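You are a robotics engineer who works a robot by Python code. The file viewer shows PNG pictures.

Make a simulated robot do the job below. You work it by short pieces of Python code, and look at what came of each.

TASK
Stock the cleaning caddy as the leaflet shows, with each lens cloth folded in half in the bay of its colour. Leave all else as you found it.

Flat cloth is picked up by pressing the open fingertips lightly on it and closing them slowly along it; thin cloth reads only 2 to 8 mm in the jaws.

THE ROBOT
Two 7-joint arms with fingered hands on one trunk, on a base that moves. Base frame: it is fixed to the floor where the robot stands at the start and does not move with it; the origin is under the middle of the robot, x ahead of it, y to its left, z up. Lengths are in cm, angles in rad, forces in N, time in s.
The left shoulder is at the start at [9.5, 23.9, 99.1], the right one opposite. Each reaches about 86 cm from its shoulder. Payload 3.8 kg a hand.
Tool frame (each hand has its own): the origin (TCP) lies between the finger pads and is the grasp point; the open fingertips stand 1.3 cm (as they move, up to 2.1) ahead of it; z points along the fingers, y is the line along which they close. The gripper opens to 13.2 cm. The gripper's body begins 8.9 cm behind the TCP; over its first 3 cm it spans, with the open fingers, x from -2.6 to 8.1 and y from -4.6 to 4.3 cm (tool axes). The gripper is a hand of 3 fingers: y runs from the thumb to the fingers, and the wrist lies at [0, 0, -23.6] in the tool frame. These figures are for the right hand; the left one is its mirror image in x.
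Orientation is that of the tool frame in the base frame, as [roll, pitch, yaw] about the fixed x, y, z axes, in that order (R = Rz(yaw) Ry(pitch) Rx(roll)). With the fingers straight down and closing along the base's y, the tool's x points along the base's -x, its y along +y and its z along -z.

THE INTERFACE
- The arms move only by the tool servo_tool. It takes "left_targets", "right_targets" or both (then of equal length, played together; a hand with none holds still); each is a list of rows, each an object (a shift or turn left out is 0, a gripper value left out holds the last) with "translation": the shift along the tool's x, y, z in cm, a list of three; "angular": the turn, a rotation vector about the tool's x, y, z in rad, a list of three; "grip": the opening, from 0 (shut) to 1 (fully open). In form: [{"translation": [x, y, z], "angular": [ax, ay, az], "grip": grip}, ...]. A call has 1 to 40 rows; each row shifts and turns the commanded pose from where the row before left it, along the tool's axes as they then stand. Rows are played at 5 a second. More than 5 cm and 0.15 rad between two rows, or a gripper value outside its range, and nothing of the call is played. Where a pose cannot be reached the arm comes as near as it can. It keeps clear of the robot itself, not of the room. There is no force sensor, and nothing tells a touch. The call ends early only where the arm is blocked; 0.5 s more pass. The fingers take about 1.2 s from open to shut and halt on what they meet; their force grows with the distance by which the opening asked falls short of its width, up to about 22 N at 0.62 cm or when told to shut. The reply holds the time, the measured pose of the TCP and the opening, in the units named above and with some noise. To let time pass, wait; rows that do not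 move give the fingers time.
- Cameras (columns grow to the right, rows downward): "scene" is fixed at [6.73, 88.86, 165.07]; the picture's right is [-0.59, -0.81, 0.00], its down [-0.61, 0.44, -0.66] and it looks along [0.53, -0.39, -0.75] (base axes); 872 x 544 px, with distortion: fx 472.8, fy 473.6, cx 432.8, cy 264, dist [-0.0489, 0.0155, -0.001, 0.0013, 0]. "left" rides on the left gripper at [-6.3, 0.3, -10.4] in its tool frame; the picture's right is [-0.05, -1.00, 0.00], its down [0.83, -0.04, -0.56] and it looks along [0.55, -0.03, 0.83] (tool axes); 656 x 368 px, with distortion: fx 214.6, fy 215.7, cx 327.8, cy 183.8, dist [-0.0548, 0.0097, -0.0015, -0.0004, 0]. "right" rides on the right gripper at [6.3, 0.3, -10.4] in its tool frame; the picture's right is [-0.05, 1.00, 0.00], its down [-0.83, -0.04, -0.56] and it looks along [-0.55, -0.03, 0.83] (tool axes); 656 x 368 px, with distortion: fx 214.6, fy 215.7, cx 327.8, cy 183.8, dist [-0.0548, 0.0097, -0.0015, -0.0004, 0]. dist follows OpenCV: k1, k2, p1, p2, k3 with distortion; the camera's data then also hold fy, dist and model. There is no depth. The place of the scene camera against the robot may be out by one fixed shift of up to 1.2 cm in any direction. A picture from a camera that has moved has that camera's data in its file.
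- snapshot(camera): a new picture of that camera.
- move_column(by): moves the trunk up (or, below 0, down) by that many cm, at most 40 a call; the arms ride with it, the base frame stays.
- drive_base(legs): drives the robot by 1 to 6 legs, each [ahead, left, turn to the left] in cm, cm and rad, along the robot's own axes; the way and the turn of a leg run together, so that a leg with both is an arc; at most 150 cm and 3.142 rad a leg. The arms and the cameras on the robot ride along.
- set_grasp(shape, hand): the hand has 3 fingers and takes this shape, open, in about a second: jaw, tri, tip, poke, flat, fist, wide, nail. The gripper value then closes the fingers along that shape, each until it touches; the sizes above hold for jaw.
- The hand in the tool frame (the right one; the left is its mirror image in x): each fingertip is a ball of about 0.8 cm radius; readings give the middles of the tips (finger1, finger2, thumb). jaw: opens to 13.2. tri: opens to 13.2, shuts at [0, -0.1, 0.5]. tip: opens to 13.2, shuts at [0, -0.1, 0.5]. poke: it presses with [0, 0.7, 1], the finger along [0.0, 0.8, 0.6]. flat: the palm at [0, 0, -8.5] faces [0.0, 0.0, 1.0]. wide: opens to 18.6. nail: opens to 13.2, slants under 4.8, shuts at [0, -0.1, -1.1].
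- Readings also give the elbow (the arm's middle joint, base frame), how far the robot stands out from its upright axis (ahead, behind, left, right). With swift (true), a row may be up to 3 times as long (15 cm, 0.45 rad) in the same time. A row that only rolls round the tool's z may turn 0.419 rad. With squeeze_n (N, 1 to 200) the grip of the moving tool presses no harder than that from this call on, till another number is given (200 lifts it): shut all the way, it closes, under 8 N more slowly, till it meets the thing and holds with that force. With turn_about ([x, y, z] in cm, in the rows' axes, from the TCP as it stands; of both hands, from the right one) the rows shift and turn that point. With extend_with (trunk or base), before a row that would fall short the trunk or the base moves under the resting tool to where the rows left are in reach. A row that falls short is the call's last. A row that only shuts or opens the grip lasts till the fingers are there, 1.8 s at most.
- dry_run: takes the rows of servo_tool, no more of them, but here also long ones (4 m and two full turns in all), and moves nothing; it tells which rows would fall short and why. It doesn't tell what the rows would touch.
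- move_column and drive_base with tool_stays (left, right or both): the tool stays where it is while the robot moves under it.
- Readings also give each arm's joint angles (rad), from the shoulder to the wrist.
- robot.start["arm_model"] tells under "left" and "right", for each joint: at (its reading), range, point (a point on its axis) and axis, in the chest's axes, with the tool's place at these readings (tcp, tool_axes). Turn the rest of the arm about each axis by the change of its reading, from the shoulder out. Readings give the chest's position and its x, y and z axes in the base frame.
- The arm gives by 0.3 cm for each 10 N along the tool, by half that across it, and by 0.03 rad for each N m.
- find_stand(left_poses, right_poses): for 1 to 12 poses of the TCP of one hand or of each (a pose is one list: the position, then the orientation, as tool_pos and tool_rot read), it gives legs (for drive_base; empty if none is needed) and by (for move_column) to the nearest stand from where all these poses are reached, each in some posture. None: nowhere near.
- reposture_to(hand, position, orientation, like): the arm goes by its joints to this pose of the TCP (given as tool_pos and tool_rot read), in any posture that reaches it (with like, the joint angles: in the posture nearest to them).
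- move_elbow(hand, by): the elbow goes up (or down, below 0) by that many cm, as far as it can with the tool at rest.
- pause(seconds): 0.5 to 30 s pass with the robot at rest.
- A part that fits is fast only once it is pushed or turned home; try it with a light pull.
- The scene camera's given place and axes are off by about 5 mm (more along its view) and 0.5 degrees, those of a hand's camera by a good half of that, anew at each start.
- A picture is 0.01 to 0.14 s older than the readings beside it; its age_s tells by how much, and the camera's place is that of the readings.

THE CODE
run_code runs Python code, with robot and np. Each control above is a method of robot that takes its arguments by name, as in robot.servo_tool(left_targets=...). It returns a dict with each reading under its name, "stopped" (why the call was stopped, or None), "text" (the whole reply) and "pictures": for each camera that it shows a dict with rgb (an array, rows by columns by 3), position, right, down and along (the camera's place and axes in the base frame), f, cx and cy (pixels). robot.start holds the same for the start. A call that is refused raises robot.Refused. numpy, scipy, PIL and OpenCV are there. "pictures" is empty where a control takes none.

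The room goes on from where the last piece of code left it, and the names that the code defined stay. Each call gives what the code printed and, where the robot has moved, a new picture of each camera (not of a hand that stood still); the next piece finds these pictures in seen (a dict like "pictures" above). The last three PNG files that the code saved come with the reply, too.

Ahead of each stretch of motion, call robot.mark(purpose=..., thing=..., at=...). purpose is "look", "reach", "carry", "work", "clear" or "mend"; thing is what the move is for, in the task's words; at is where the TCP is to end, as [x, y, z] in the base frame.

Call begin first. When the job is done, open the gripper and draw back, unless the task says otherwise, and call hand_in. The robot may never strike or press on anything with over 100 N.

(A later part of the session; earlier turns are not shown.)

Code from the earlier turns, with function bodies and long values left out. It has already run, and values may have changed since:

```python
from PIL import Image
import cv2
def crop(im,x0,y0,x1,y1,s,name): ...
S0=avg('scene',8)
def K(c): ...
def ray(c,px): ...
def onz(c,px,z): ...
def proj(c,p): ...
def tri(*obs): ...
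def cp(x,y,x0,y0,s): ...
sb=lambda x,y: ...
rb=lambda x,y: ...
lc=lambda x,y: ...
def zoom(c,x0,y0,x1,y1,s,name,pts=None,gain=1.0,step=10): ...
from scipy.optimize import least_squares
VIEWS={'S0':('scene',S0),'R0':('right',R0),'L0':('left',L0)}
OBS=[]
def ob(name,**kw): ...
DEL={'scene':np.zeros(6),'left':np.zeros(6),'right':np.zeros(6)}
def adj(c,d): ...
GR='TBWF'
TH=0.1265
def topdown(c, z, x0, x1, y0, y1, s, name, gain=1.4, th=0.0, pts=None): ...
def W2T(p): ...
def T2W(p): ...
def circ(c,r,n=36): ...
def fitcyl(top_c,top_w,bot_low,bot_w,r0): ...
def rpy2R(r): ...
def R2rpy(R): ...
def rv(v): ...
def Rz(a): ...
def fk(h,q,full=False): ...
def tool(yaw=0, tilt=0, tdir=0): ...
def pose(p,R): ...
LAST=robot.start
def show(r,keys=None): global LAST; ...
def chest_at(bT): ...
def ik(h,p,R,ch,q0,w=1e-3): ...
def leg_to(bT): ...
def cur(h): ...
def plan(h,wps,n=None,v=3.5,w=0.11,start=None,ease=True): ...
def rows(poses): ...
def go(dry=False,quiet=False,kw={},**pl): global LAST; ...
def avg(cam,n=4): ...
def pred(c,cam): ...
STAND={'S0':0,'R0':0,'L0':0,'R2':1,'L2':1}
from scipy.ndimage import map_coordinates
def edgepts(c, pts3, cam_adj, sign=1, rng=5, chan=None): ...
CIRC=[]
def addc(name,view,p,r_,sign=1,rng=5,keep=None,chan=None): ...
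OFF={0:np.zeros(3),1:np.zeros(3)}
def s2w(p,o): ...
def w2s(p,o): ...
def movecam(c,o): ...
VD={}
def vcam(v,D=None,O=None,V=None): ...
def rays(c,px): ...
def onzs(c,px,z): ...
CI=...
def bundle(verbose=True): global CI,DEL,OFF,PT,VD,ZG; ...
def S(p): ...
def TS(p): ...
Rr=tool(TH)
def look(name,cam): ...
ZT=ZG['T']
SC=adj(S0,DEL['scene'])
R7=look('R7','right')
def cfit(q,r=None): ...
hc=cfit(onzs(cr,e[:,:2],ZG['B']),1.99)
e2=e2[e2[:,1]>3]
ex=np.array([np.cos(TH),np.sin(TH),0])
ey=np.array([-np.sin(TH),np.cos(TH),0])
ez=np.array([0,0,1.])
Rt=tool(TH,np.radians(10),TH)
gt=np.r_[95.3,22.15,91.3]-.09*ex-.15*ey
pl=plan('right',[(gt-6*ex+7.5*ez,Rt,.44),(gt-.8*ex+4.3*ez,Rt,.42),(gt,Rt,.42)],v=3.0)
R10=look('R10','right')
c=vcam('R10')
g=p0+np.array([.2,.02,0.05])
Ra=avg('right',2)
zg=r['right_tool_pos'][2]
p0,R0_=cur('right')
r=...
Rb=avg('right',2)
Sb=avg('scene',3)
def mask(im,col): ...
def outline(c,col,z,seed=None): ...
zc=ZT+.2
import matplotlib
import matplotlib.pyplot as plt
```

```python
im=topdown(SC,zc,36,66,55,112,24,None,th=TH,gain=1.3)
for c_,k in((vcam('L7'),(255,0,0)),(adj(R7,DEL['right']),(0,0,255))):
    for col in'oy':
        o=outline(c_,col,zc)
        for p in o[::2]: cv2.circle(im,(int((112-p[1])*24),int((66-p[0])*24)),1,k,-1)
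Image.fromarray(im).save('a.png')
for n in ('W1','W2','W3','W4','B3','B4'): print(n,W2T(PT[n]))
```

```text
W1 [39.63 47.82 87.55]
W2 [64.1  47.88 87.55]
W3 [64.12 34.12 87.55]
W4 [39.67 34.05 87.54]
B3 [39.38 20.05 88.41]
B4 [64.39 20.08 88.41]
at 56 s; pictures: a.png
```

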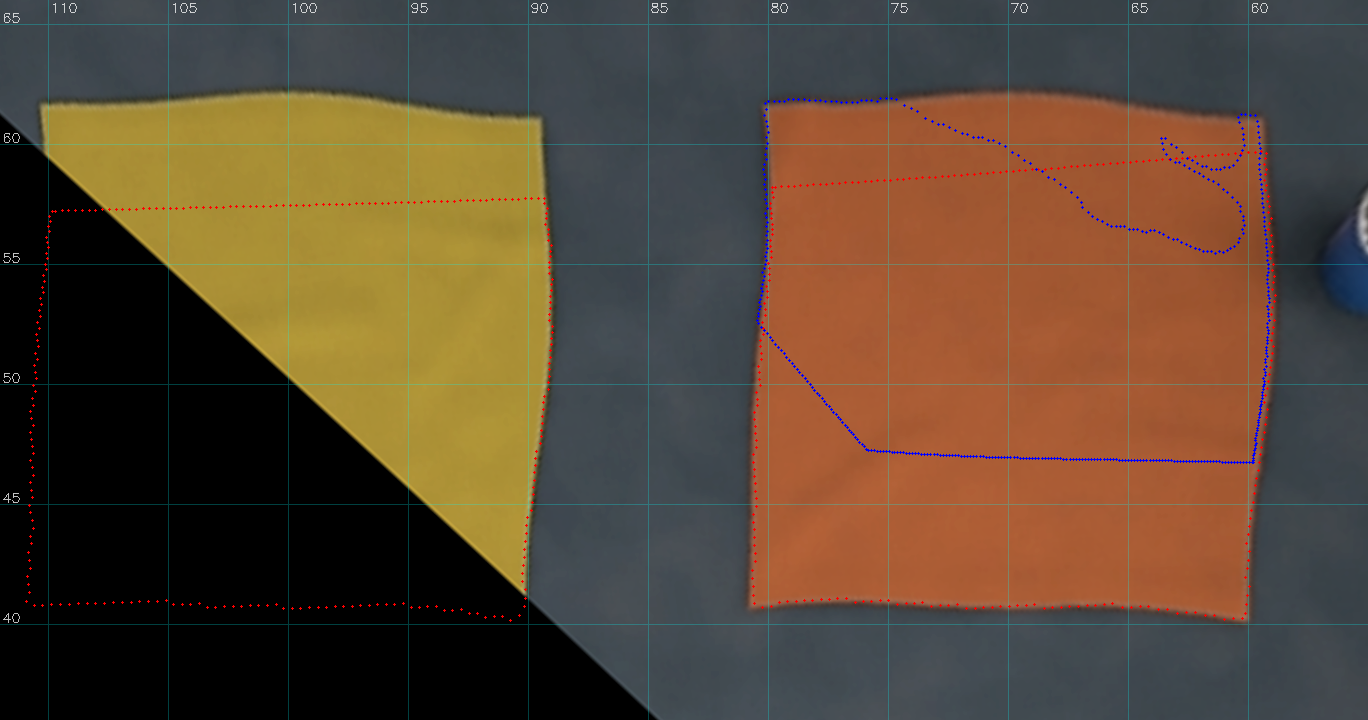

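```python
qR=np.array([1.5,1.1,-1.25,1.9,1.6,-1.5,-.4]); qL=np.array([1.5,1.1,-1.25,1.9,-1.6,1.5,-.4])
qL0=np.array(LAST['left_joint angles'])
def elbow(h,q,ch): return W2T(ch[0]+ch[1]@fk(h,q,True)[2][3])
for b in[(17,62,-.15),(17,60,-.25)]:
    ch=chest_at(b); print(b)
    for h,p,R,q0 in[('right',[62,5,103],Rt,qR),('right',[44.1,15.1,91.7],Rt,qR),('right',[44.25,70,86],Rr,qR),('left',[58.25,70,86],Rr,qL0),('right',[44.25,70,100],Rr,qR),('left',[58.25,70,100],Rr,qL0),('right',[44.9,50,88],Rr,qR),('left',[58.9,50,88],Rr,qL0)]:
        q,e,m=ik(h,T2W(p),R,ch,q0); print('  ',h,p,q,round(e,2),round(m,2),elbow(h,q,ch))
pl=plan('right',[(T2W([86,8.5,99.5]),Rt,None),(T2W([72,5.8,102]),Rt,None),(T2W([63,5,102.5]),Rt,None)],v=3.4)
go(right=pl,dry=True); r=go(right=pl)
```

```text
(17, 62, -0.15)
   right [62, 5, 103] [ 1.54  1.49 -1.37  1.27  1.8  -1.39 -1.6 ] 0.0 0.62 [ 28.23   8.75 125.86]
   right [44.1, 15.1, 91.7] [ 1.09  1.93 -1.3   2.21  1.57 -0.95 -1.12] 0.0 0.3 [ 14.29   7.24 128.08]
   right [44.25, 70, 86] [ 1.75  0.18 -1.58  1.81  1.49 -1.27  0.27] 0.0 0.58 [ 48.95  41.87 118.63]
   left [58.25, 70, 86] [ 1.43  0.95 -1.44  1.99 -1.72  1.33 -0.07] 0.0 0.53 [ 53.25  98.53 117.07]
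   right [44.25, 70, 100] [ 2.05  0.31 -1.43  1.86  1.84 -1.33  0.21] 0.0 0.66 [ 47.49  40.96 130.  ]
   left [58.25, 70, 100] [-1.15  2.57  1.43  2.   -1.26  1.22 -0.28] 3.96 0.0 [ 45.58 101.57 131.33]
   right [44.9, 50, 88] [ 1.61  0.82 -1.58  2.28  1.4  -1.29  0.08] 0.0 0.24 [ 44.33  21.39 120.3 ]
   left [58.9, 50, 88] [-1.15  2.57  1.27  2.17 -1.44  0.76 -0.11] 22.51 0.0 [ 45.67 101.77 130.89]
(17, 60, -0.25)
   right [62, 5, 103] [ 1.62  1.32 -1.41  1.23  1.79 -1.39 -1.57] 0.0 0.61 [ 28.13   7.84 125.72]
   right [44.1, 15.1, 91.7] [ 1.13  1.74 -1.23  2.19  1.51 -1.07 -1.04] 0.0 0.32 [ 13.86   4.56 124.98]
   right [44.25, 70, 86] [ 1.79  0.04 -1.57  1.68  1.53 -1.27  0.18] 0.0 0.44 [ 46.4   41.55 118.59]
   left [58.25, 70, 86] [ 1.32  1.13 -1.37  2.11 -1.75  1.34 -0.05] 0.0 0.4 [ 54.03  98.68 116.99]
   right [44.25, 70, 100] [ 2.09  0.17 -1.41  1.73  1.86 -1.34  0.13] 0.0 0.57 [ 45.09  40.72 129.68]
   left [58.25, 70, 100] [-0.97  2.57  1.18  2.   -1.16  1.17 -0.27] 0.02 0.0 [ 48.14  96.15 134.1 ]
   right [44.9, 50, 88] [ 1.66  0.66 -1.58  2.17  1.44 -1.28  0.04] 0.0 0.34 [ 43.07  21.47 120.41]
   left [58.9, 50, 88] [ 1.64  0.57 -1.51  1.64 -1.59  1.33  0.08] 0.0 0.68 [ 58.31  79.02 118.84]
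every row is in reach
right fingertips at the last pose, as now bent (base frame): [[60.6, 14.5, 101.6], [63.0, 14.7, 102.0], [62.2, 11.3, 101.9]]
t 58.5 stopped: None
left W [ 12.19  88.43 111.1 ] T [ 23.25  86.19 111.1 ] rot [3.141, -0.002, -2.521] w 13.2 q [0.742, 2.119, -0.501, 1.876, -1.052, 1.553, -1.353] elbow [-14.28, 74.28, 133.86] tips [[-1.26, 7.4, 0.5], [1.16, 7.4, 0.54], [-0.03, -7.55, 0.32]]
right W [ 61.83  12.97 102.28] T [ 62.97   5.07 102.28] rot [-3.14, 0.179, -3.014] w 1.77 q [1.323, 2.196, -1.19, 2.433, 1.745, -1.241, -0.464] elbow [44.08, -13.54, 131.8] tips [[1.19, 1.67, 0.52], [-1.3, 1.47, 0.45], [0.04, -1.73, 0.36]]
base [14.84, 30.85, 0.626] out [40.1, 28.0, 59.6, 60.8] chest [13.98, 30.01, 118.06] [[0.8007, 0.5813, -0.1447], [-0.5875, 0.8092, -0.0001], [0.117, 0.085, 0.9895]] [-47.8, 0.4]
at 58 s; pictures: scene, right
```

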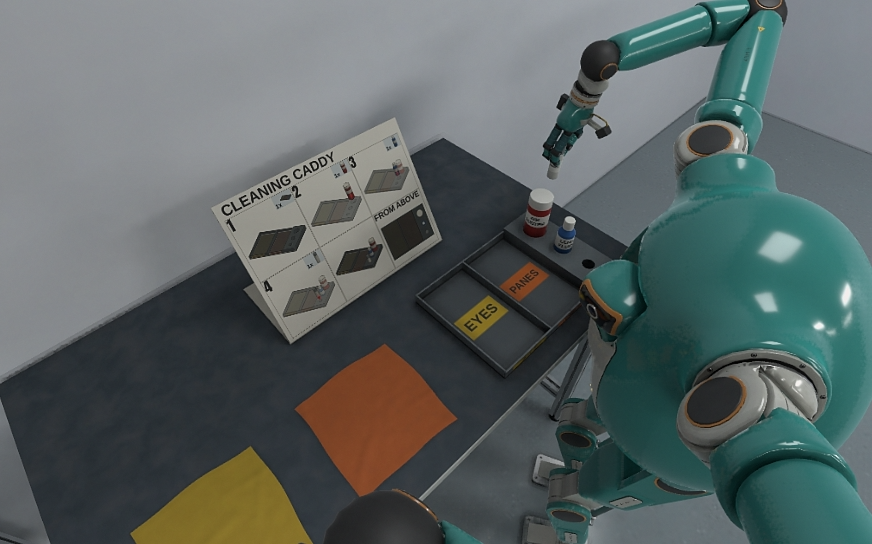

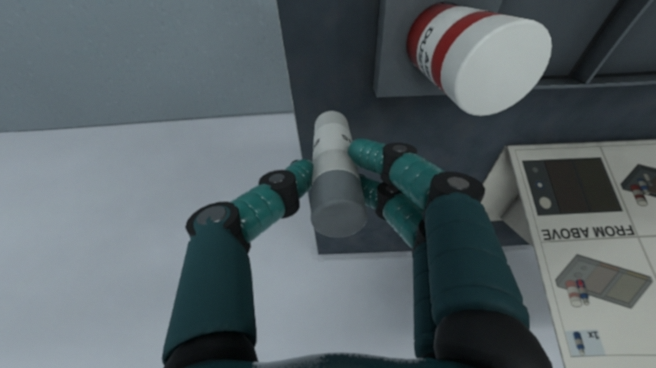

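```python
lg=leg_to((16,61,-.15)); print(lg)
r=robot.drive_base(legs=[lg],tool_stays='right'); show(r)
ST=3;OFF[3]=np.zeros(3)
```

```text
[3.090605741753887, 32.805295981655206, -0.6495]
t 65.6 stopped: None
left W [ 40.23 109.77 111.09] T [ 53.76 103.82 111.09] rot [3.14, 0.001, 3.123] w 13.2 q [0.731, 2.098, -0.492, 1.873, -1.066, 1.562, -1.344] elbow [10.73, 114.57, 133.72] tips [[-1.26, 7.4, 0.5], [1.16, 7.4, 0.54], [-0.03, -7.55, 0.32]]
right W [ 62.36  12.86 102.34] T [ 63.48   4.89 102.34] rot [3.141, 0.179, -3.009] w 1.77 q [1.428, 1.396, -1.187, 1.21, 1.7, -1.438, -1.573] elbow [28.06, 11.41, 123.58] tips [[1.19, 1.67, 0.52], [-1.3, 1.47, 0.45], [0.04, -1.73, 0.36]]
base [8.51, 62.09, -0.011] out [56.6, 28.0, 59.8, 57.1] chest [6.74, 61.85, 118.13] [[0.9909, -0.0105, -0.1338], [0.0106, 0.9999, 0.0003], [0.1338, -0.0017, 0.991]] [-47.9, 0.3]
at 66 s; pictures: scene, right, left
```

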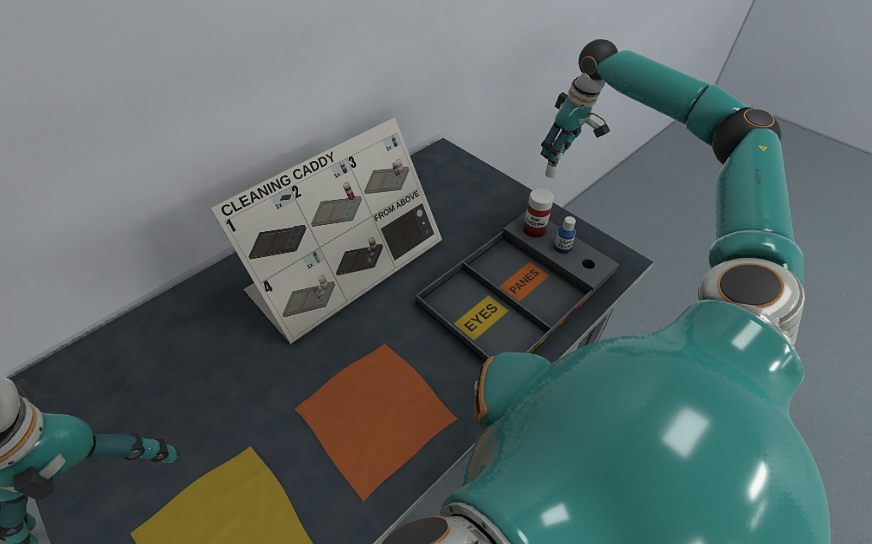

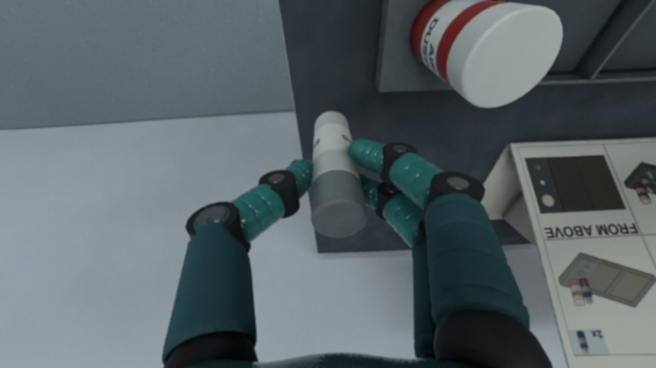

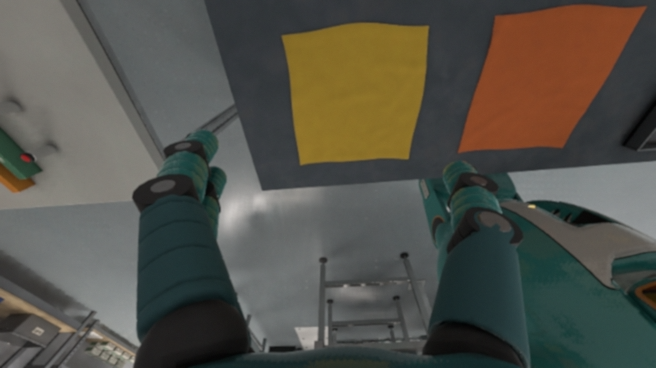

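```python
R11=look('R11','right');L11=look('L11','left');S11=avg('scene')
def toolcam(c,p,R):
    q=dict(c);q['position']=R.T@(c['position']-p)
    for k in('right','down','along'): q[k]=R.T@c[k]
    return q
def ring(c0,ax,r_,n=72):
    u=np.cross(ax,[0,1,0]);u/=np.linalg.norm(u);v=np.cross(ax,u);a=np.linspace(0,2*np.pi,n,endpoint=False)
    return c0+r_*(np.cos(a)[:,None]*u+np.sin(a)[:,None]*v)
def hull(c,foot,ax,L,r_):
    P2=proj(c,np.r_[ring(foot,ax,r_),ring(foot+ax*L,ax,r_)]).astype(np.float32); return cv2.convexHull(P2)
def sil_pts(c,H,rng=3):
    g=c['rgb'].astype(float); H=H[:,0]; out=[]; ctr=H.mean(0)
    seg=np.r_[H,H[:1]]; s=np.r_[0,np.cumsum(np.linalg.norm(np.diff(seg,axis=0),axis=1))]
    for u in np.arange(0,s[-1],3.):
        f=lambda t:np.array([np.interp(t%s[-1],s,seg[:,k]) for k in(0,1)]); p=f(u);t=f(u+1)-f(u-1);n=np.array([t[1],-t[0]]);n/=np.linalg.norm(n)
        ss=np.arange(-rng,rng+.01,.1);q=p+ss[:,None]*n
        v=np.stack([map_coordinates(g[...,k],[q[:,1],q[:,0]],order=3,mode='nearest') for k in range(3)],1); d=np.linalg.norm(np.gradient(v,axis=0),axis=1);k=np.argmax(d)
        if 2<k<len(ss)-3 and d[k]>.5: out.append(q[k])
    return np.array(out)
def fit_tube(c,foot,ax,L,r_,free='pose',it=3):
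    for i in range(it):
        e=sil_pts(c,hull(c,foot,ax,L,r_),4 if i==0 else 2.5); e=e[(e[:,1]<134)|(e[:,1]>200)]
        def un(x):
            if free=='pose': a=ax+np.array([x[3],x[4],0]); return foot+x[:3],a/np.linalg.norm(a),L,r_
            return foot+np.array([x[0],x[1],0]),ax,L+x[2],r_+x[3]
        def res(x):
            H=hull(c,*un(x)); return np.r_[[cv2.pointPolygonTest(H,(float(p[0]),float(p[1])),True) for p in e],x[2]/.15 if free=='pose' else 0]
        s=least_squares(res,np.zeros(5),diff_step=None,jac=lambda x:np.array([(res(x+.005*v)-res(x-.005*v))/.01 for v in np.eye(5)]).T,loss='soft_l1',f_scale=.4)
        foot,ax,L,r_=un(s.x)
    print(foot,np.round(ax,3),round(L,2),round(r_,3),'rms',np.sqrt(np.mean(s.fun**2)).round(2),len(e)); return foot,ax,L,r_
f0,a0,Lt,rt=fit_tube(adj(R10,DEL['right']),np.array([95.38,22.24,ZT]),ez,9.5,1.25,'size')
p0,R0_=cur('right'); c=adj(R11,DEL['right'])
f1,a1,_,_=fit_tube(c,p0+[.15,.2,-(zg-ZT)],np.array([-.02,.015,1]),Lt,rt)
footT=R0_.T@(f1-p0); axT=R0_.T@a1; print(footT,axT)
z1=zoom(R11,270,90,400,260,5,None,pts=hull(c,f1,a1,Lt,rt)[:,0],gain=1.3)
z2=zoom(S11,520,110,588,195,10,None,pts=hull(SC,f1,a1,Lt,rt)[::3,0],gain=1.3)
Image.fromarray(np.hstack([z1,z2])).save('a.png')
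```

```text
[95.48 22.22 84.87] [0. 0. 1.] 9.38 1.296 rms 0.26 61
[62.89 13.07 96.14] [-0.05  0.01  1.  ] 9.38 1.296 rms 0.65 58
[0.56 0.13 6.2 ] [-0.13  0.02 -0.99]
at 66 s; pictures: a.png
```

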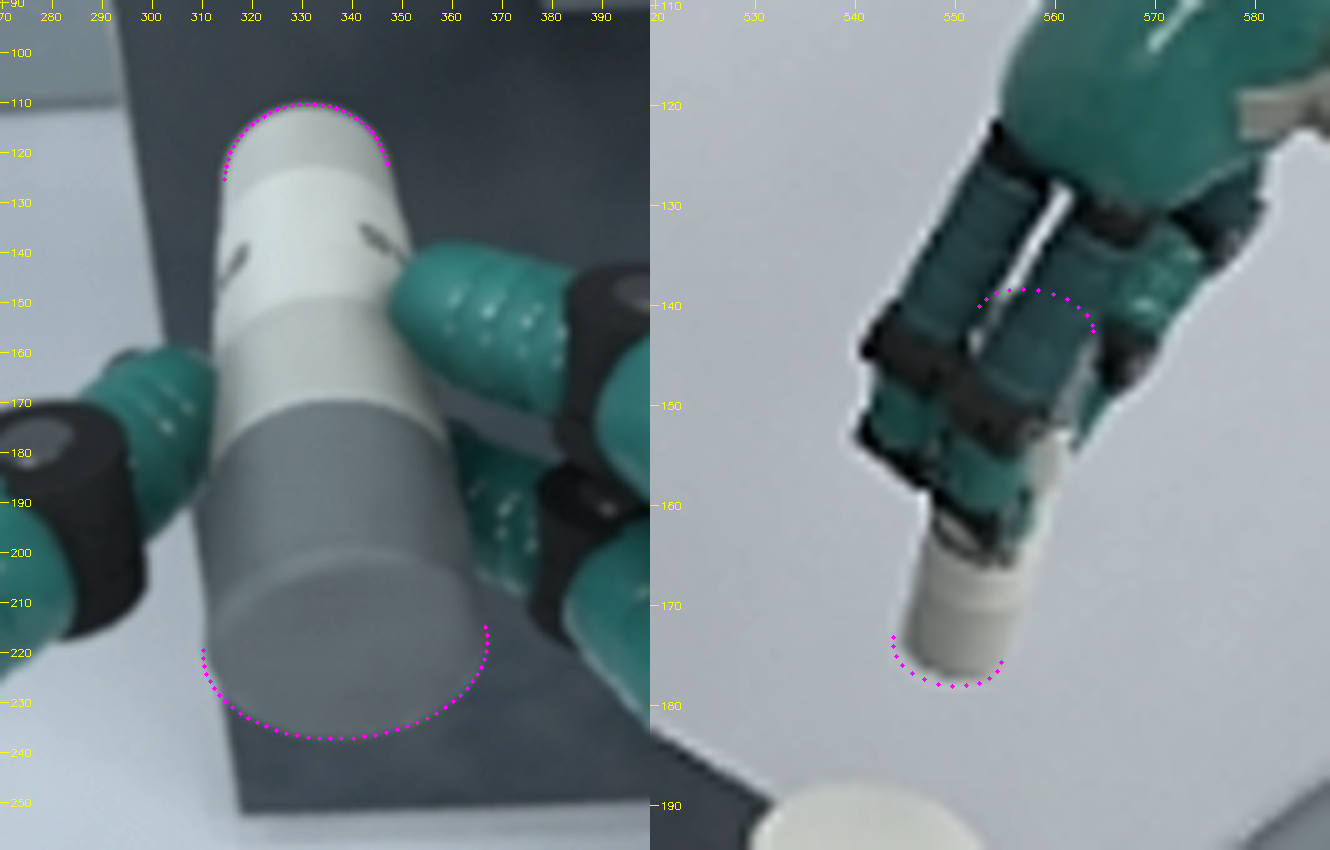

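```python
def align(R,axT):
    a=R@axT; w=np.cross(a,ez); return rv(w/np.linalg.norm(w)*np.arcsin(np.linalg.norm(w)))@R
Ru=align(R0_,axT); ft=np.r_[CI['Btube'][:2]+[.15,.05],ZG['B']+.8]; h=ft-Ru@footT
pl=plan('right',[(T2W([51,6,100.3]),Ru,None),(T2W([44.8,11,97]),Ru,None),(h,Ru,None)],v=2.8)
go(right=pl,dry=True); r=go(right=pl); print(h)
def insp():
    global R12,S12,fz,az,hc
    R12=avg('right');S12=avg('scene');p0,R0_=cur('right');c=adj(R12,DEL['right'])
    fz,az,_,_=fit_tube(c,p0+R0_@footT,R0_@axT,Lt,rt)
    z1=zoom(R12,285,80,385,170,8,None,pts=proj(c,circ(CI['Btube'][:3],1.39,24)),gain=1.3)
    z2=zoom(S12,565,215,625,275,12,None,pts=proj(SC,circ([*CI['Btube'][:2],fz[2]],1.27,16)),gain=1.3)
    Image.fromarray(np.hstack([z1,z2])).save('a.png')
insp()
```

```text
every row is in reach
right fingertips at the last pose, as now bent (base frame): [[40.5, 21.9, 94.7], [42.9, 22.0, 95.0], [42.1, 18.7, 94.9]]
t 68.5 stopped: None
left W [ 40.23 109.81 111.07] T [ 53.76 103.86 111.07] rot [-3.141, 0.001, 3.123] w 13.2 q [0.731, 2.098, -0.492, 1.873, -1.066, 1.562, -1.344] elbow [10.73, 114.57, 133.72] tips [[-1.26, 7.4, 0.5], [1.16, 7.4, 0.54], [-0.03, -7.55, 0.32]]
right W [41.97 20.43 95.43] T [44.21 14.97 95.43] rot [3.122, 0.13, -3.014] w 1.77 q [1.114, 1.904, -1.178, 2.18, 1.689, -1.11, -1.131] elbow [13.04, 6.97, 128.02] tips [[1.19, 1.67, 0.52], [-1.3, 1.47, 0.45], [0.04, -1.73, 0.36]]
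base [8.51, 62.09, -0.011] out [40.2, 28.0, 59.9, 62.3] chest [6.74, 61.9, 118.13] [[0.9909, -0.0105, -0.1339], [0.0106, 0.9999, 0.0], [0.1339, -0.0015, 0.991]] [-47.9, 0.3]
[41.77 20.3  95.42]
[42.07 20.42 89.68] [-0.08  0.01  1.  ] 9.38 1.296 rms 0.91 46
at 68 s; pictures: scene, right, a.png
```

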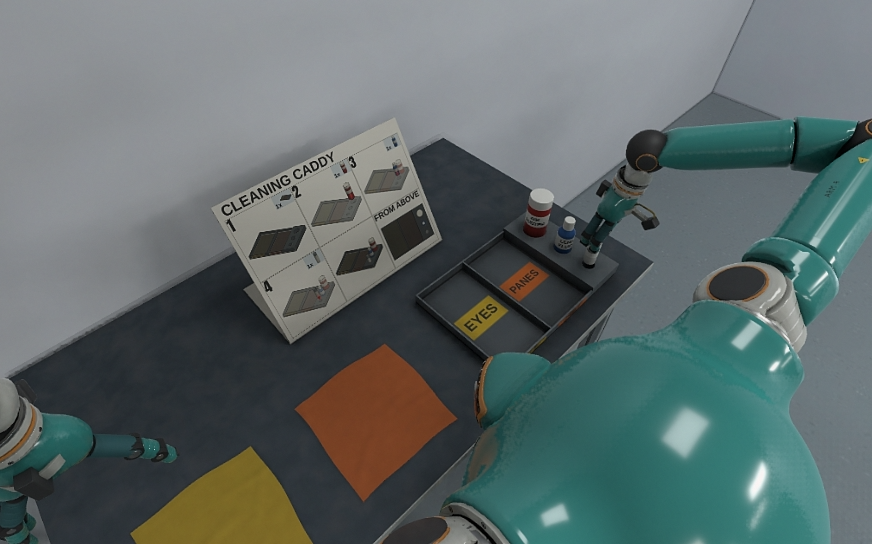

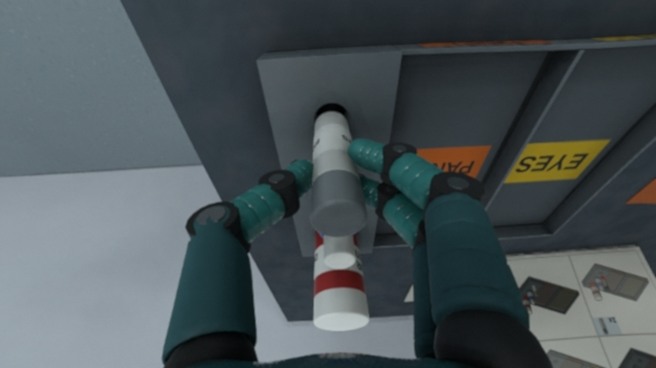

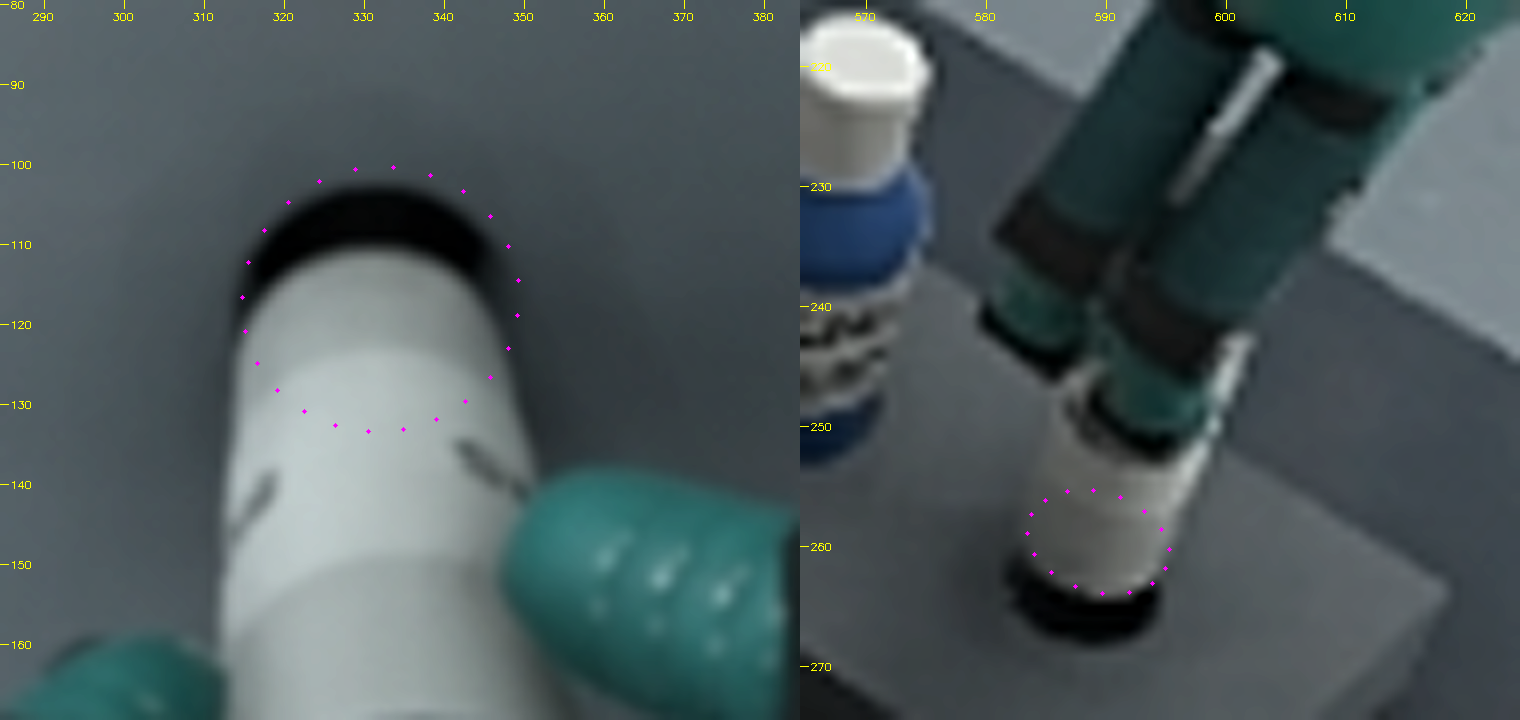

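```python
c=adj(R12,DEL['right'])
zoom(R12,240,25,420,125,7,'a.png',pts=proj(c,[PT[n] for n in PT if n[0] in 'BFW']),gain=1.5)
zoom(R12,400,25,630,250,5,'b.png',pts=proj(c,[PT[n] for n in PT if n[0] in 'BFW']),gain=1.5)
```

```text
at 68 s; pictures: a.png, b.png
```

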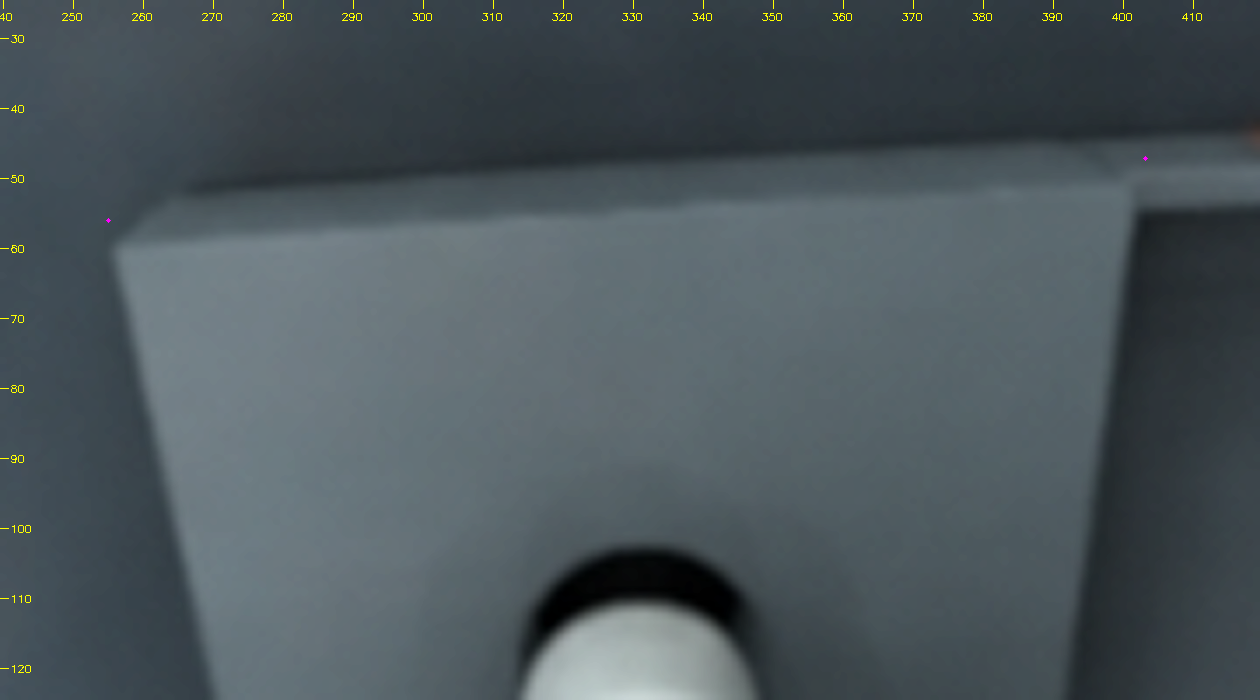

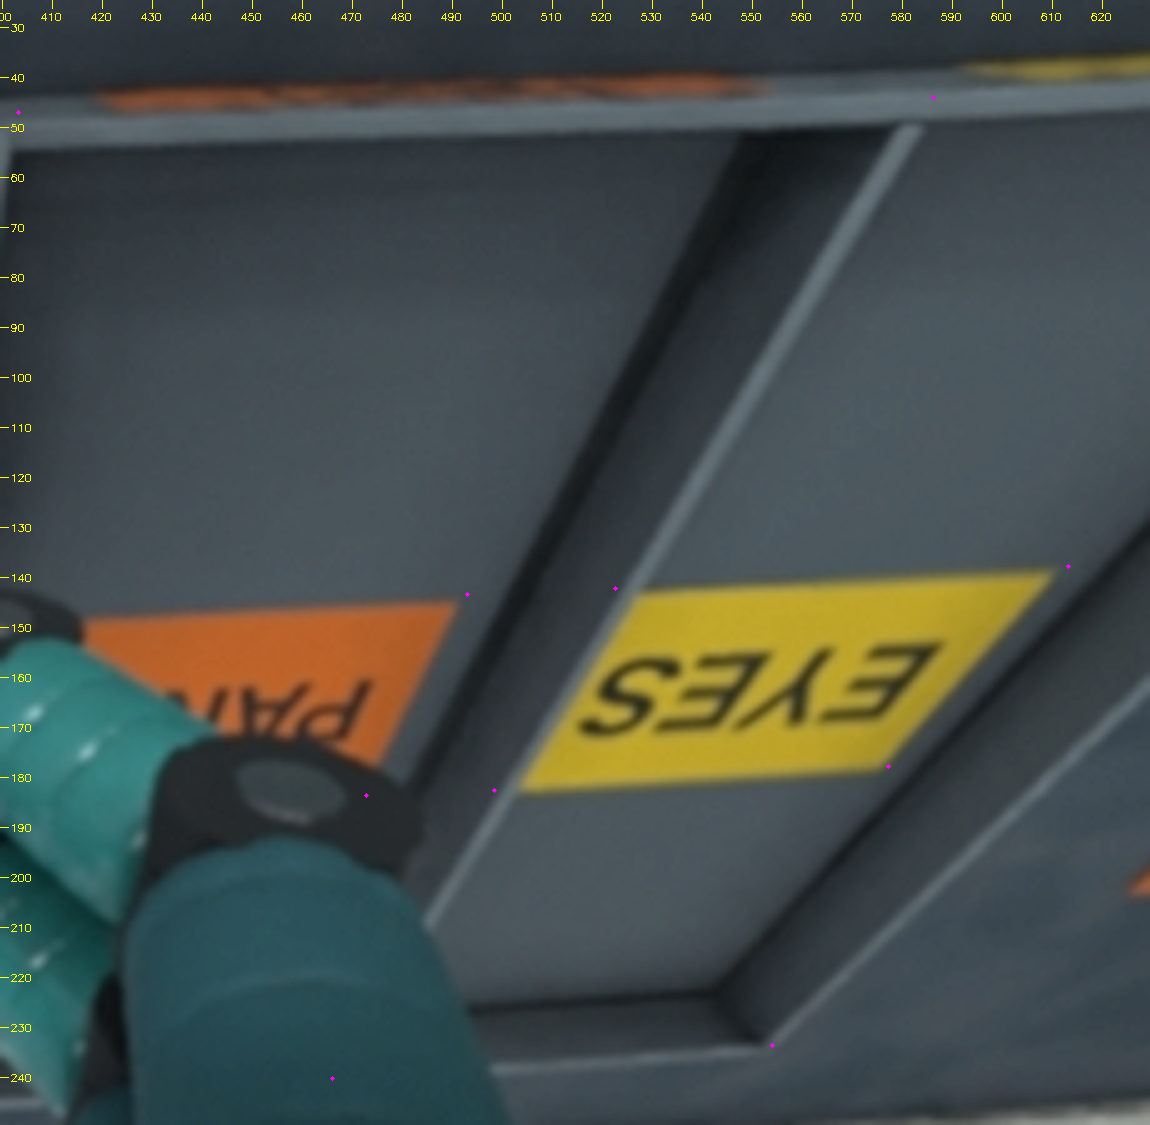

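```python
VIEWS['R12']=('right',R12);STAND['R12']=3
ob('B2',R12=(255.8,59.8));ob('B3',R12=(402,50.4,1));ob('W4',R12=(583.6,47));ob('F3',R12=(491.4,144.7));ob('F1',R12=(610.6,138.6));ob('F2',R12=(576.2,178.2));ob('W2',R12=(553.6,233.8))
e=edgepts(R12,circ(CI['Btube'][:3]+[.2,0,0],1.39,48),c,1,3); e=e[(e[:,1]<110)]; CIRC.append(('Btube','R12',e[:,:2]))
CIRC.append(('Btube','R8',e2[:,:2]))
ob('T2',R9=(293.3,240.1));ob('tubetop',R9=(338.5,260.6))
for v in list(VIEWS):
    if not any(o[1]==v for o in OBS) and not any(k[1]==v for k in CIRC): print('unused',v)
import types
def bundle(sp=.12,sr=.003,verbose=True):
    global DEL,PT,ZG,CI,VD
    for k in OFF: OFF[k]=np.zeros(3)
    names=sorted({o[0] for o in OBS}); cn=sorted({c[0] for c in CIRC})
    used=[v for v in VIEWS if any(o[1]==v for o in OBS) or any(k[1]==v for k in CIRC)]; hv=[v for v in used if VIEWS[v][0]!='scene']
    x0=list(DEL['scene'])+list(DEL['left'])+list(DEL['right'])+[ZG[g] for g in GR]
    for n in names:
        if n in PT: x0+=list(PT[n])
        else:
            o=[o for o in OBS if o[0]==n][0]; x0+=list(onz(vcam(o[1]),o[2],ZG.get(n[0],85.1)))
    for n in cn: x0+=list(CI[n])
    for v in hv: x0+=list(VD.get(v,np.zeros(6)))
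    def unpack(x):
        D={'scene':x[0:6],'left':x[6:12],'right':x[12:18]}; Z=dict(zip(GR,x[18:22]));i=22;Pn={};C={};V={}
        for n in names: Pn[n]=x[i:i+3];i+=3
        for n in cn: C[n]=x[i:i+4];i+=4
        for v in hv: V[v]=x[i:i+6];i+=6
        return D,Z,Pn,C,V
    def res(x):
        D,Z,Pn,C,V=unpack(x); r=[]
        cams={k:adj(VIEWS[k][1],D[VIEWS[k][0]]+V.get(k,np.zeros(6))) for k in used}
        for v in used:
            oo=[o for o in OBS if o[1]==v]
            if oo: r+=list(((proj(cams[v],[Pn[o[0]] for o in oo]).reshape(-1,2)-np.array([o[2] for o in oo]))/np.array([o[3] for o in oo])[:,None]).ravel())
        for n,v,e in CIRC:
            c=cams[v];q=onzs(c,e,C[n][2]); sc=np.linalg.norm(c['position']-C[n][:3])/c['f']
            r+=list((np.linalg.norm(q[:,:2]-C[n][:2],axis=1)-C[n][3])/sc/1.0)
        for n in cn:
            if n[0]=='B': r.append((C[n][2]-Z['B'])/.02)
        for n in names:
            if n[0] in GR: r.append((Pn[n][2]-Z[n[0]])/.02)
            if n[0] in 'OY': r.append((Pn[n][2]-Z['T']-.2)/.15)
        r+=list(D['scene']/np.array([.7,.7,.9,.007,.007,.007]))
        for k in('left','right'): r+=list(D[k]/np.array([.18,.18,.25,.004,.004,.004]))
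        for v in hv: r+=list(V[v]/np.array([sp]*3+[sr]*3))
        def perp(a,b,c):
            u=(Pn[a]-Pn[b])[:2];w=(Pn[c]-Pn[b])[:2]; r.append(u@w/np.linalg.norm(u)/np.linalg.norm(w)/.003)
        perp('B1','B2','B3');perp('B2','B3','B4');perp('B3','B4','B1');perp('W2','W1','W4');perp('W1','W2','W3');perp('W2','W3','W4')
        return np.array(r)
    s=least_squares(res,np.array(x0,float),loss='soft_l1',f_scale=2,x_scale='jac',max_nfev=15)
    DEL,ZG,PT,C,VD=unpack(s.x); CI.update(C)
    cov=np.linalg.inv(s.jac.T@s.jac); print('cost',s.cost,len(s.fun),'zsd',np.sqrt(np.diag(cov))[18:22])
    for k in DEL: print(k,DEL[k][:3],np.degrees(DEL[k][3:]))
    print({k:round(float(v),2) for k,v in ZG.items()})
    for n in cn: print(n,CI[n],W2T(CI[n][:3]))
    for v in hv: print(v,'shift',vcam(v)['position']-adj(VIEWS[v][1],DEL[VIEWS[v][0]])['position'])
    for n,v,px,s_ in OBS:
        e=proj(vcam(v),PT[n])-px
        if np.abs(e).max()>.8: print('res',n,v,e)
ZT_old=ZT
bundle(); ZT=ZG['T'];SC=adj(S0,DEL['scene'])
zoom(S12,575,235,610,275,24,'a.png',gain=1.6,step=5)
```

```text
unused R5
unused R6
unused R10
unused R11
unused L11
cost 31.45516630355162 649 zsd [0.2  0.18 0.18 0.18]
scene [-0.04 -0.39 -0.53] [0.43 0.21 0.16]
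left [-0.32 -0.03 -0.01] [-0.06 -0.05 -0.12]
right [-0.26 -0.02  0.  ] [ 0.2  -0.19 -0.02]
{'T': 84.96, 'B': 88.45, 'W': 87.63, 'F': 85.69}
Bblue [48.84 21.4  88.45  1.99] [51.15 15.06 88.45]
Bred [56.78 22.4  88.45  2.68] [59.15 15.06 88.45]
Btube [41.89 20.51 88.45  1.4 ] [44.14 15.07 88.45]
blue [47.48 61.47 96.21  1.18] [54.85 54.98 96.21]
red [70.56 32.84 98.01  2.58] [74.14 23.67 98.01]
red2 [67.26 29.8  97.98  2.6 ] [70.48 21.08 97.98]
R0 shift [ 0.12 -0.03  0.01]
L0 shift [-0.03  0.1   0.01]
R2 shift [ 0.1   0.04 -0.03]
L2 shift [ 0.01 -0.02 -0.  ]
R3 shift [-0.    0.05  0.04]
R4 shift [-0.05  0.03 -0.04]
R7 shift [-0.05 -0.12 -0.  ]
L7 shift [ 0.02  0.04 -0.01]
R8 shift [-0.08 -0.12 -0.03]
R9 shift [ 0.02  0.01 -0.  ]
R12 shift [-0.05  0.01  0.04]
res O1 S0 [ 1.02 -1.71]
at 68 s; pictures: a.png
```

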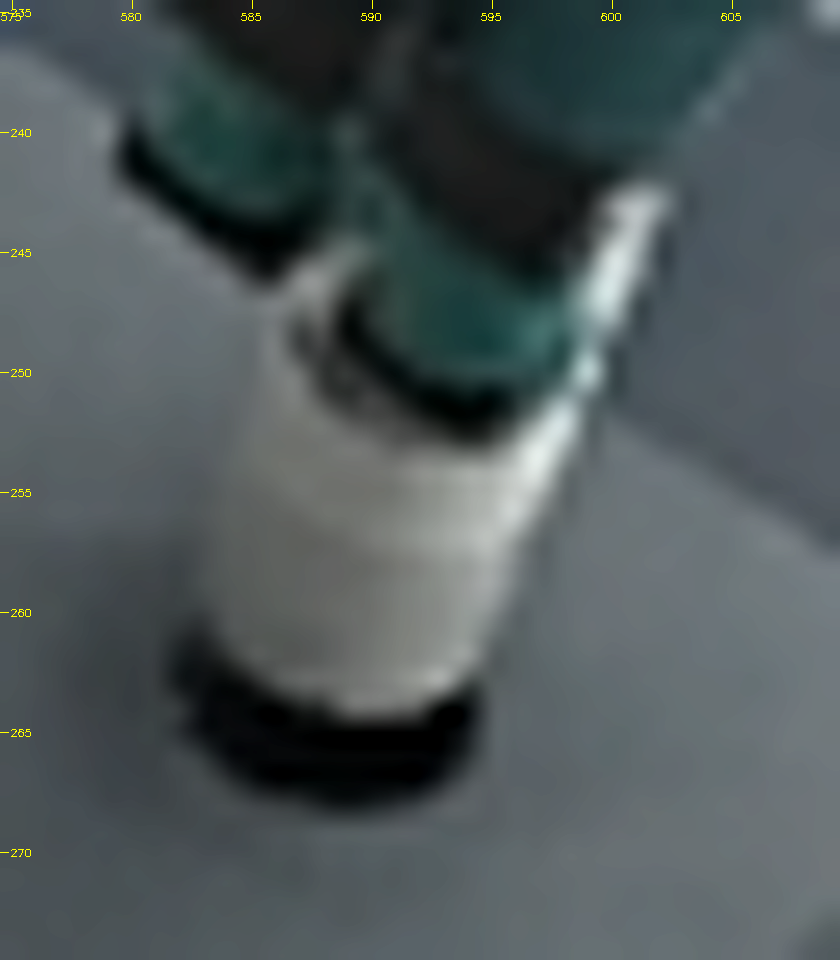

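```python
c=vcam('R12'); p0,R0_=cur('right')
f0,a0,Lt,rt=fit_tube(adj(R10,DEL['right']),np.array([95.4,22.24,ZT]),ez,9.4,1.28,'size')
H=hull(adj(R11,DEL['right']),f1,a1,9.38,1.296); eh=sil_pts(R11,H,2); eh=eh[(eh[:,1]<134)|(eh[:,1]>212)]
eh2=sil_pts(R12,H,2); print('same place in hand:',np.median([np.min(np.linalg.norm(eh-p,axis=1)) for p in eh2[eh2[:,1]<125]]))
eh=np.r_[eh2[eh2[:,1]<125],eh[eh[:,1]>212]]
es=np.array([(584,261.9),(586.5,263.5),(589.5,264.4),(592,264.0),(594.2,262.3),(596,257.5),(598.7,252),(601,246),(582.8,259),(584,253.5)])
def un(x): a=np.array([x[3],x[4],1]); return x[:3],a/np.linalg.norm(a),Lt,rt
def res(x):
    H=hull(c,*un(x));H2=hull(SC,*un(x))
    return np.r_[[cv2.pointPolygonTest(H,(float(p[0]),float(p[1])),True)/.7 for p in eh],[cv2.pointPolygonTest(H2,(float(p[0]),float(p[1])),True)/.4 for p in es],(x[2]-(p0[2]-(zg-ZT)))/.15]
s=least_squares(res,np.r_[p0+R0_@footT,0,0],jac=lambda x:np.array([(res(x+.005*v)-res(x-.005*v))/.01 for v in np.eye(5)]).T,loss='soft_l1')
print(np.round(s.x,3),s.fun[-11:],np.sqrt(np.mean(s.fun**2)),'hole',CI['Btube'],'tcp',p0)
```

```text
[95.34 22.19 84.96] [0. 0. 1.] 9.36 1.293 rms 0.25 61
same place in hand: 0.10000000000001129
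[42.05 20.43 89.31 -0.    0.  ] [ 0.75  1.15  0.74  0.89  0.48  0.54 -0.88 -0.93  0.41 -1.15  1.21] 0.5668750851199614 hole [41.89 20.51 88.45  1.4 ] tcp [41.97 20.43 95.43]
at 68 s; pictures: none, as the robot has not moved
```

```python
p0,R0_=cur('right'); footT=R0_.T@(np.array([42.07,20.43,89.24])-p0); axT=R0_.T@ez
d=np.array([-.18,.08,0])
r=go(right=[(p0,R0_,0.),(p0+d-.3*ez,R0_,0.),(p0+d-.55*ez,R0_,0.)])
def rimcheck():
    global R13,S13
    R13=avg('right');S13=avg('scene');p,R=cur('right');c=adj(R13,DEL['right']+VD['R12'])
    f=p+R@footT
    e=edgepts(R13,circ(CI['Btube'][:3],1.4,64),c,1,2,chan=[.33,.33,.33]); e=e[(e[:,1]<112)]
    hc=cfit(onzs(c,e[:,:2],ZG['B']),1.4); print('hole',hc,'foot',f,'foot-hole',f[:2]-hc[0])
    z1=zoom(R13,295,90,370,150,10,None,pts=e[:,:2],gain=1.4)
    z2=zoom(S13,572,240,612,280,15,None,pts=proj(SC,circ([*CI['Btube'][:2],f[2]],1.27,16)),gain=1.5)
    Image.fromarray(np.hstack([z1,z2])).save('a.png')
rimcheck()
```

```text
t 69.3 stopped: None
left W [ 40.23 109.82 111.08] T [ 53.76 103.87 111.08] rot [-3.141, 0.001, 3.123] w 13.2 q [0.731, 2.098, -0.492, 1.873, -1.066, 1.562, -1.344] elbow [10.73, 114.57, 133.72] tips [[-1.26, 7.4, 0.5], [1.16, 7.4, 0.54], [-0.03, -7.55, 0.32]]
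right W [41.6  20.39 94.77] T [43.84 14.98 94.77] rot [3.122, 0.13, -3.014] w 1.77 q [1.101, 1.902, -1.185, 2.189, 1.677, -1.093, -1.124] elbow [13.5, 7.32, 128.15] tips [[1.19, 1.67, 0.52], [-1.3, 1.47, 0.45], [0.04, -1.73, 0.36]]
base [8.51, 62.09, -0.011] out [40.2, 28.0, 59.8, 62.3] chest [6.74, 61.9, 118.13] [[0.9909, -0.0105, -0.1339], [0.0106, 0.9999, 0.0], [0.1339, -0.0014, 0.991]] [-47.9, 0.3]
hole (array([41.76, 20.52]), np.float64(0.015433210676224052)) foot [41.7  20.39 88.58] foot-hole [-0.06 -0.13]
at 69 s; pictures: scene, right, a.png
```

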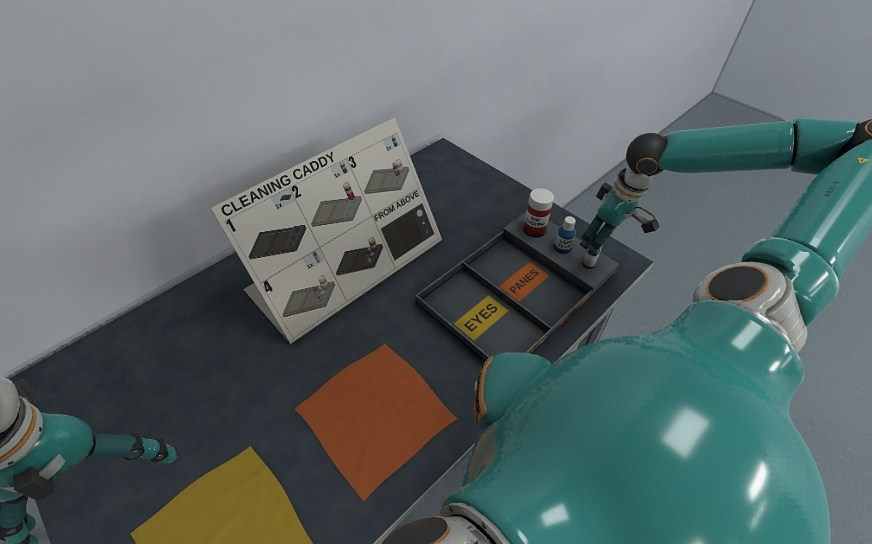

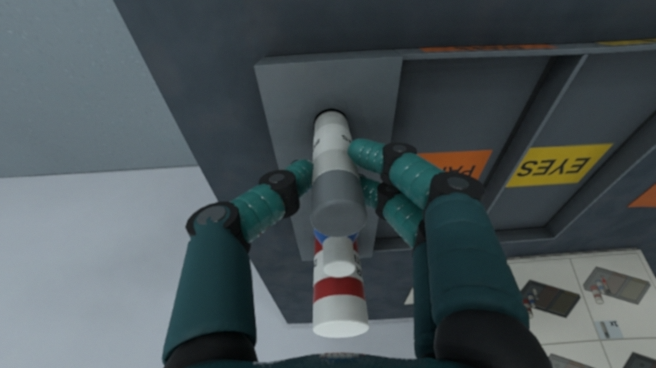

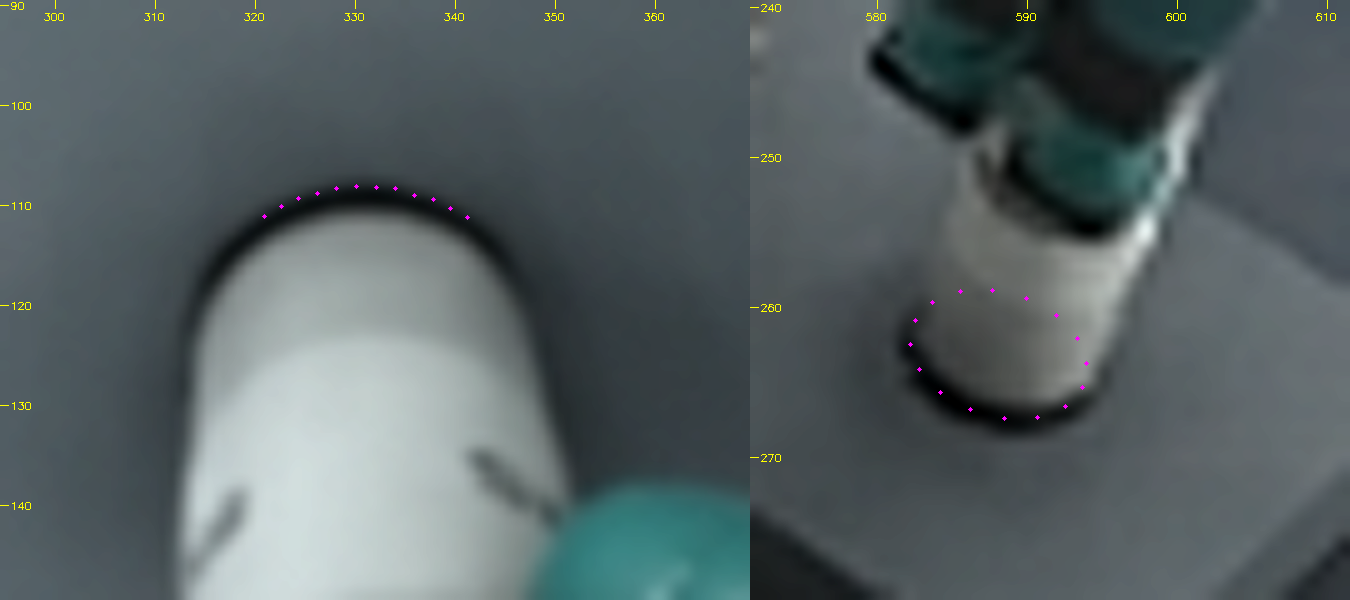

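```python
p0,R0_=cur('right'); d=np.array([0,.02,0])
r=go(right=[(p0,R0_,0.)]+[(np.r_[(p0+d)[:2],z],R0_,0.) for z in(94.5,94.15,93.7,93.1,92.5,92.1,91.95)])
Ra=avg('right',2)
Image.fromarray(np.hstack([zoom(R13,250,70,420,270,4,None,gain=1.4),zoom(Ra,250,70,420,270,4,None,gain=1.4)])).save('a.png')
```

```text
t 70.9 stopped: None
left W [ 40.23 109.82 111.08] T [ 53.76 103.87 111.08] rot [-3.141, 0.001, 3.123] w 13.2 q [0.731, 2.098, -0.492, 1.873, -1.066, 1.562, -1.344] elbow [10.73, 114.57, 133.72] tips [[-1.26, 7.4, 0.5], [1.16, 7.4, 0.54], [-0.03, -7.55, 0.32]]
right W [41.57 20.45 92.  ] T [43.82 15.04 92.  ] rot [3.122, 0.126, -3.014] w 1.77 q [1.052, 1.868, -1.215, 2.182, 1.609, -1.033, -1.098] elbow [14.42, 7.35, 127.1] tips [[1.19, 1.67, 0.52], [-1.3, 1.47, 0.45], [0.04, -1.73, 0.36]]
base [8.51, 62.1, -0.011] out [40.2, 28.0, 59.9, 62.5] chest [6.74, 61.9, 118.13] [[0.9909, -0.0105, -0.1339], [0.0106, 0.9999, 0.0], [0.1339, -0.0014, 0.991]] [-47.9, 0.3]
at 71 s; pictures: scene, right, a.png
```

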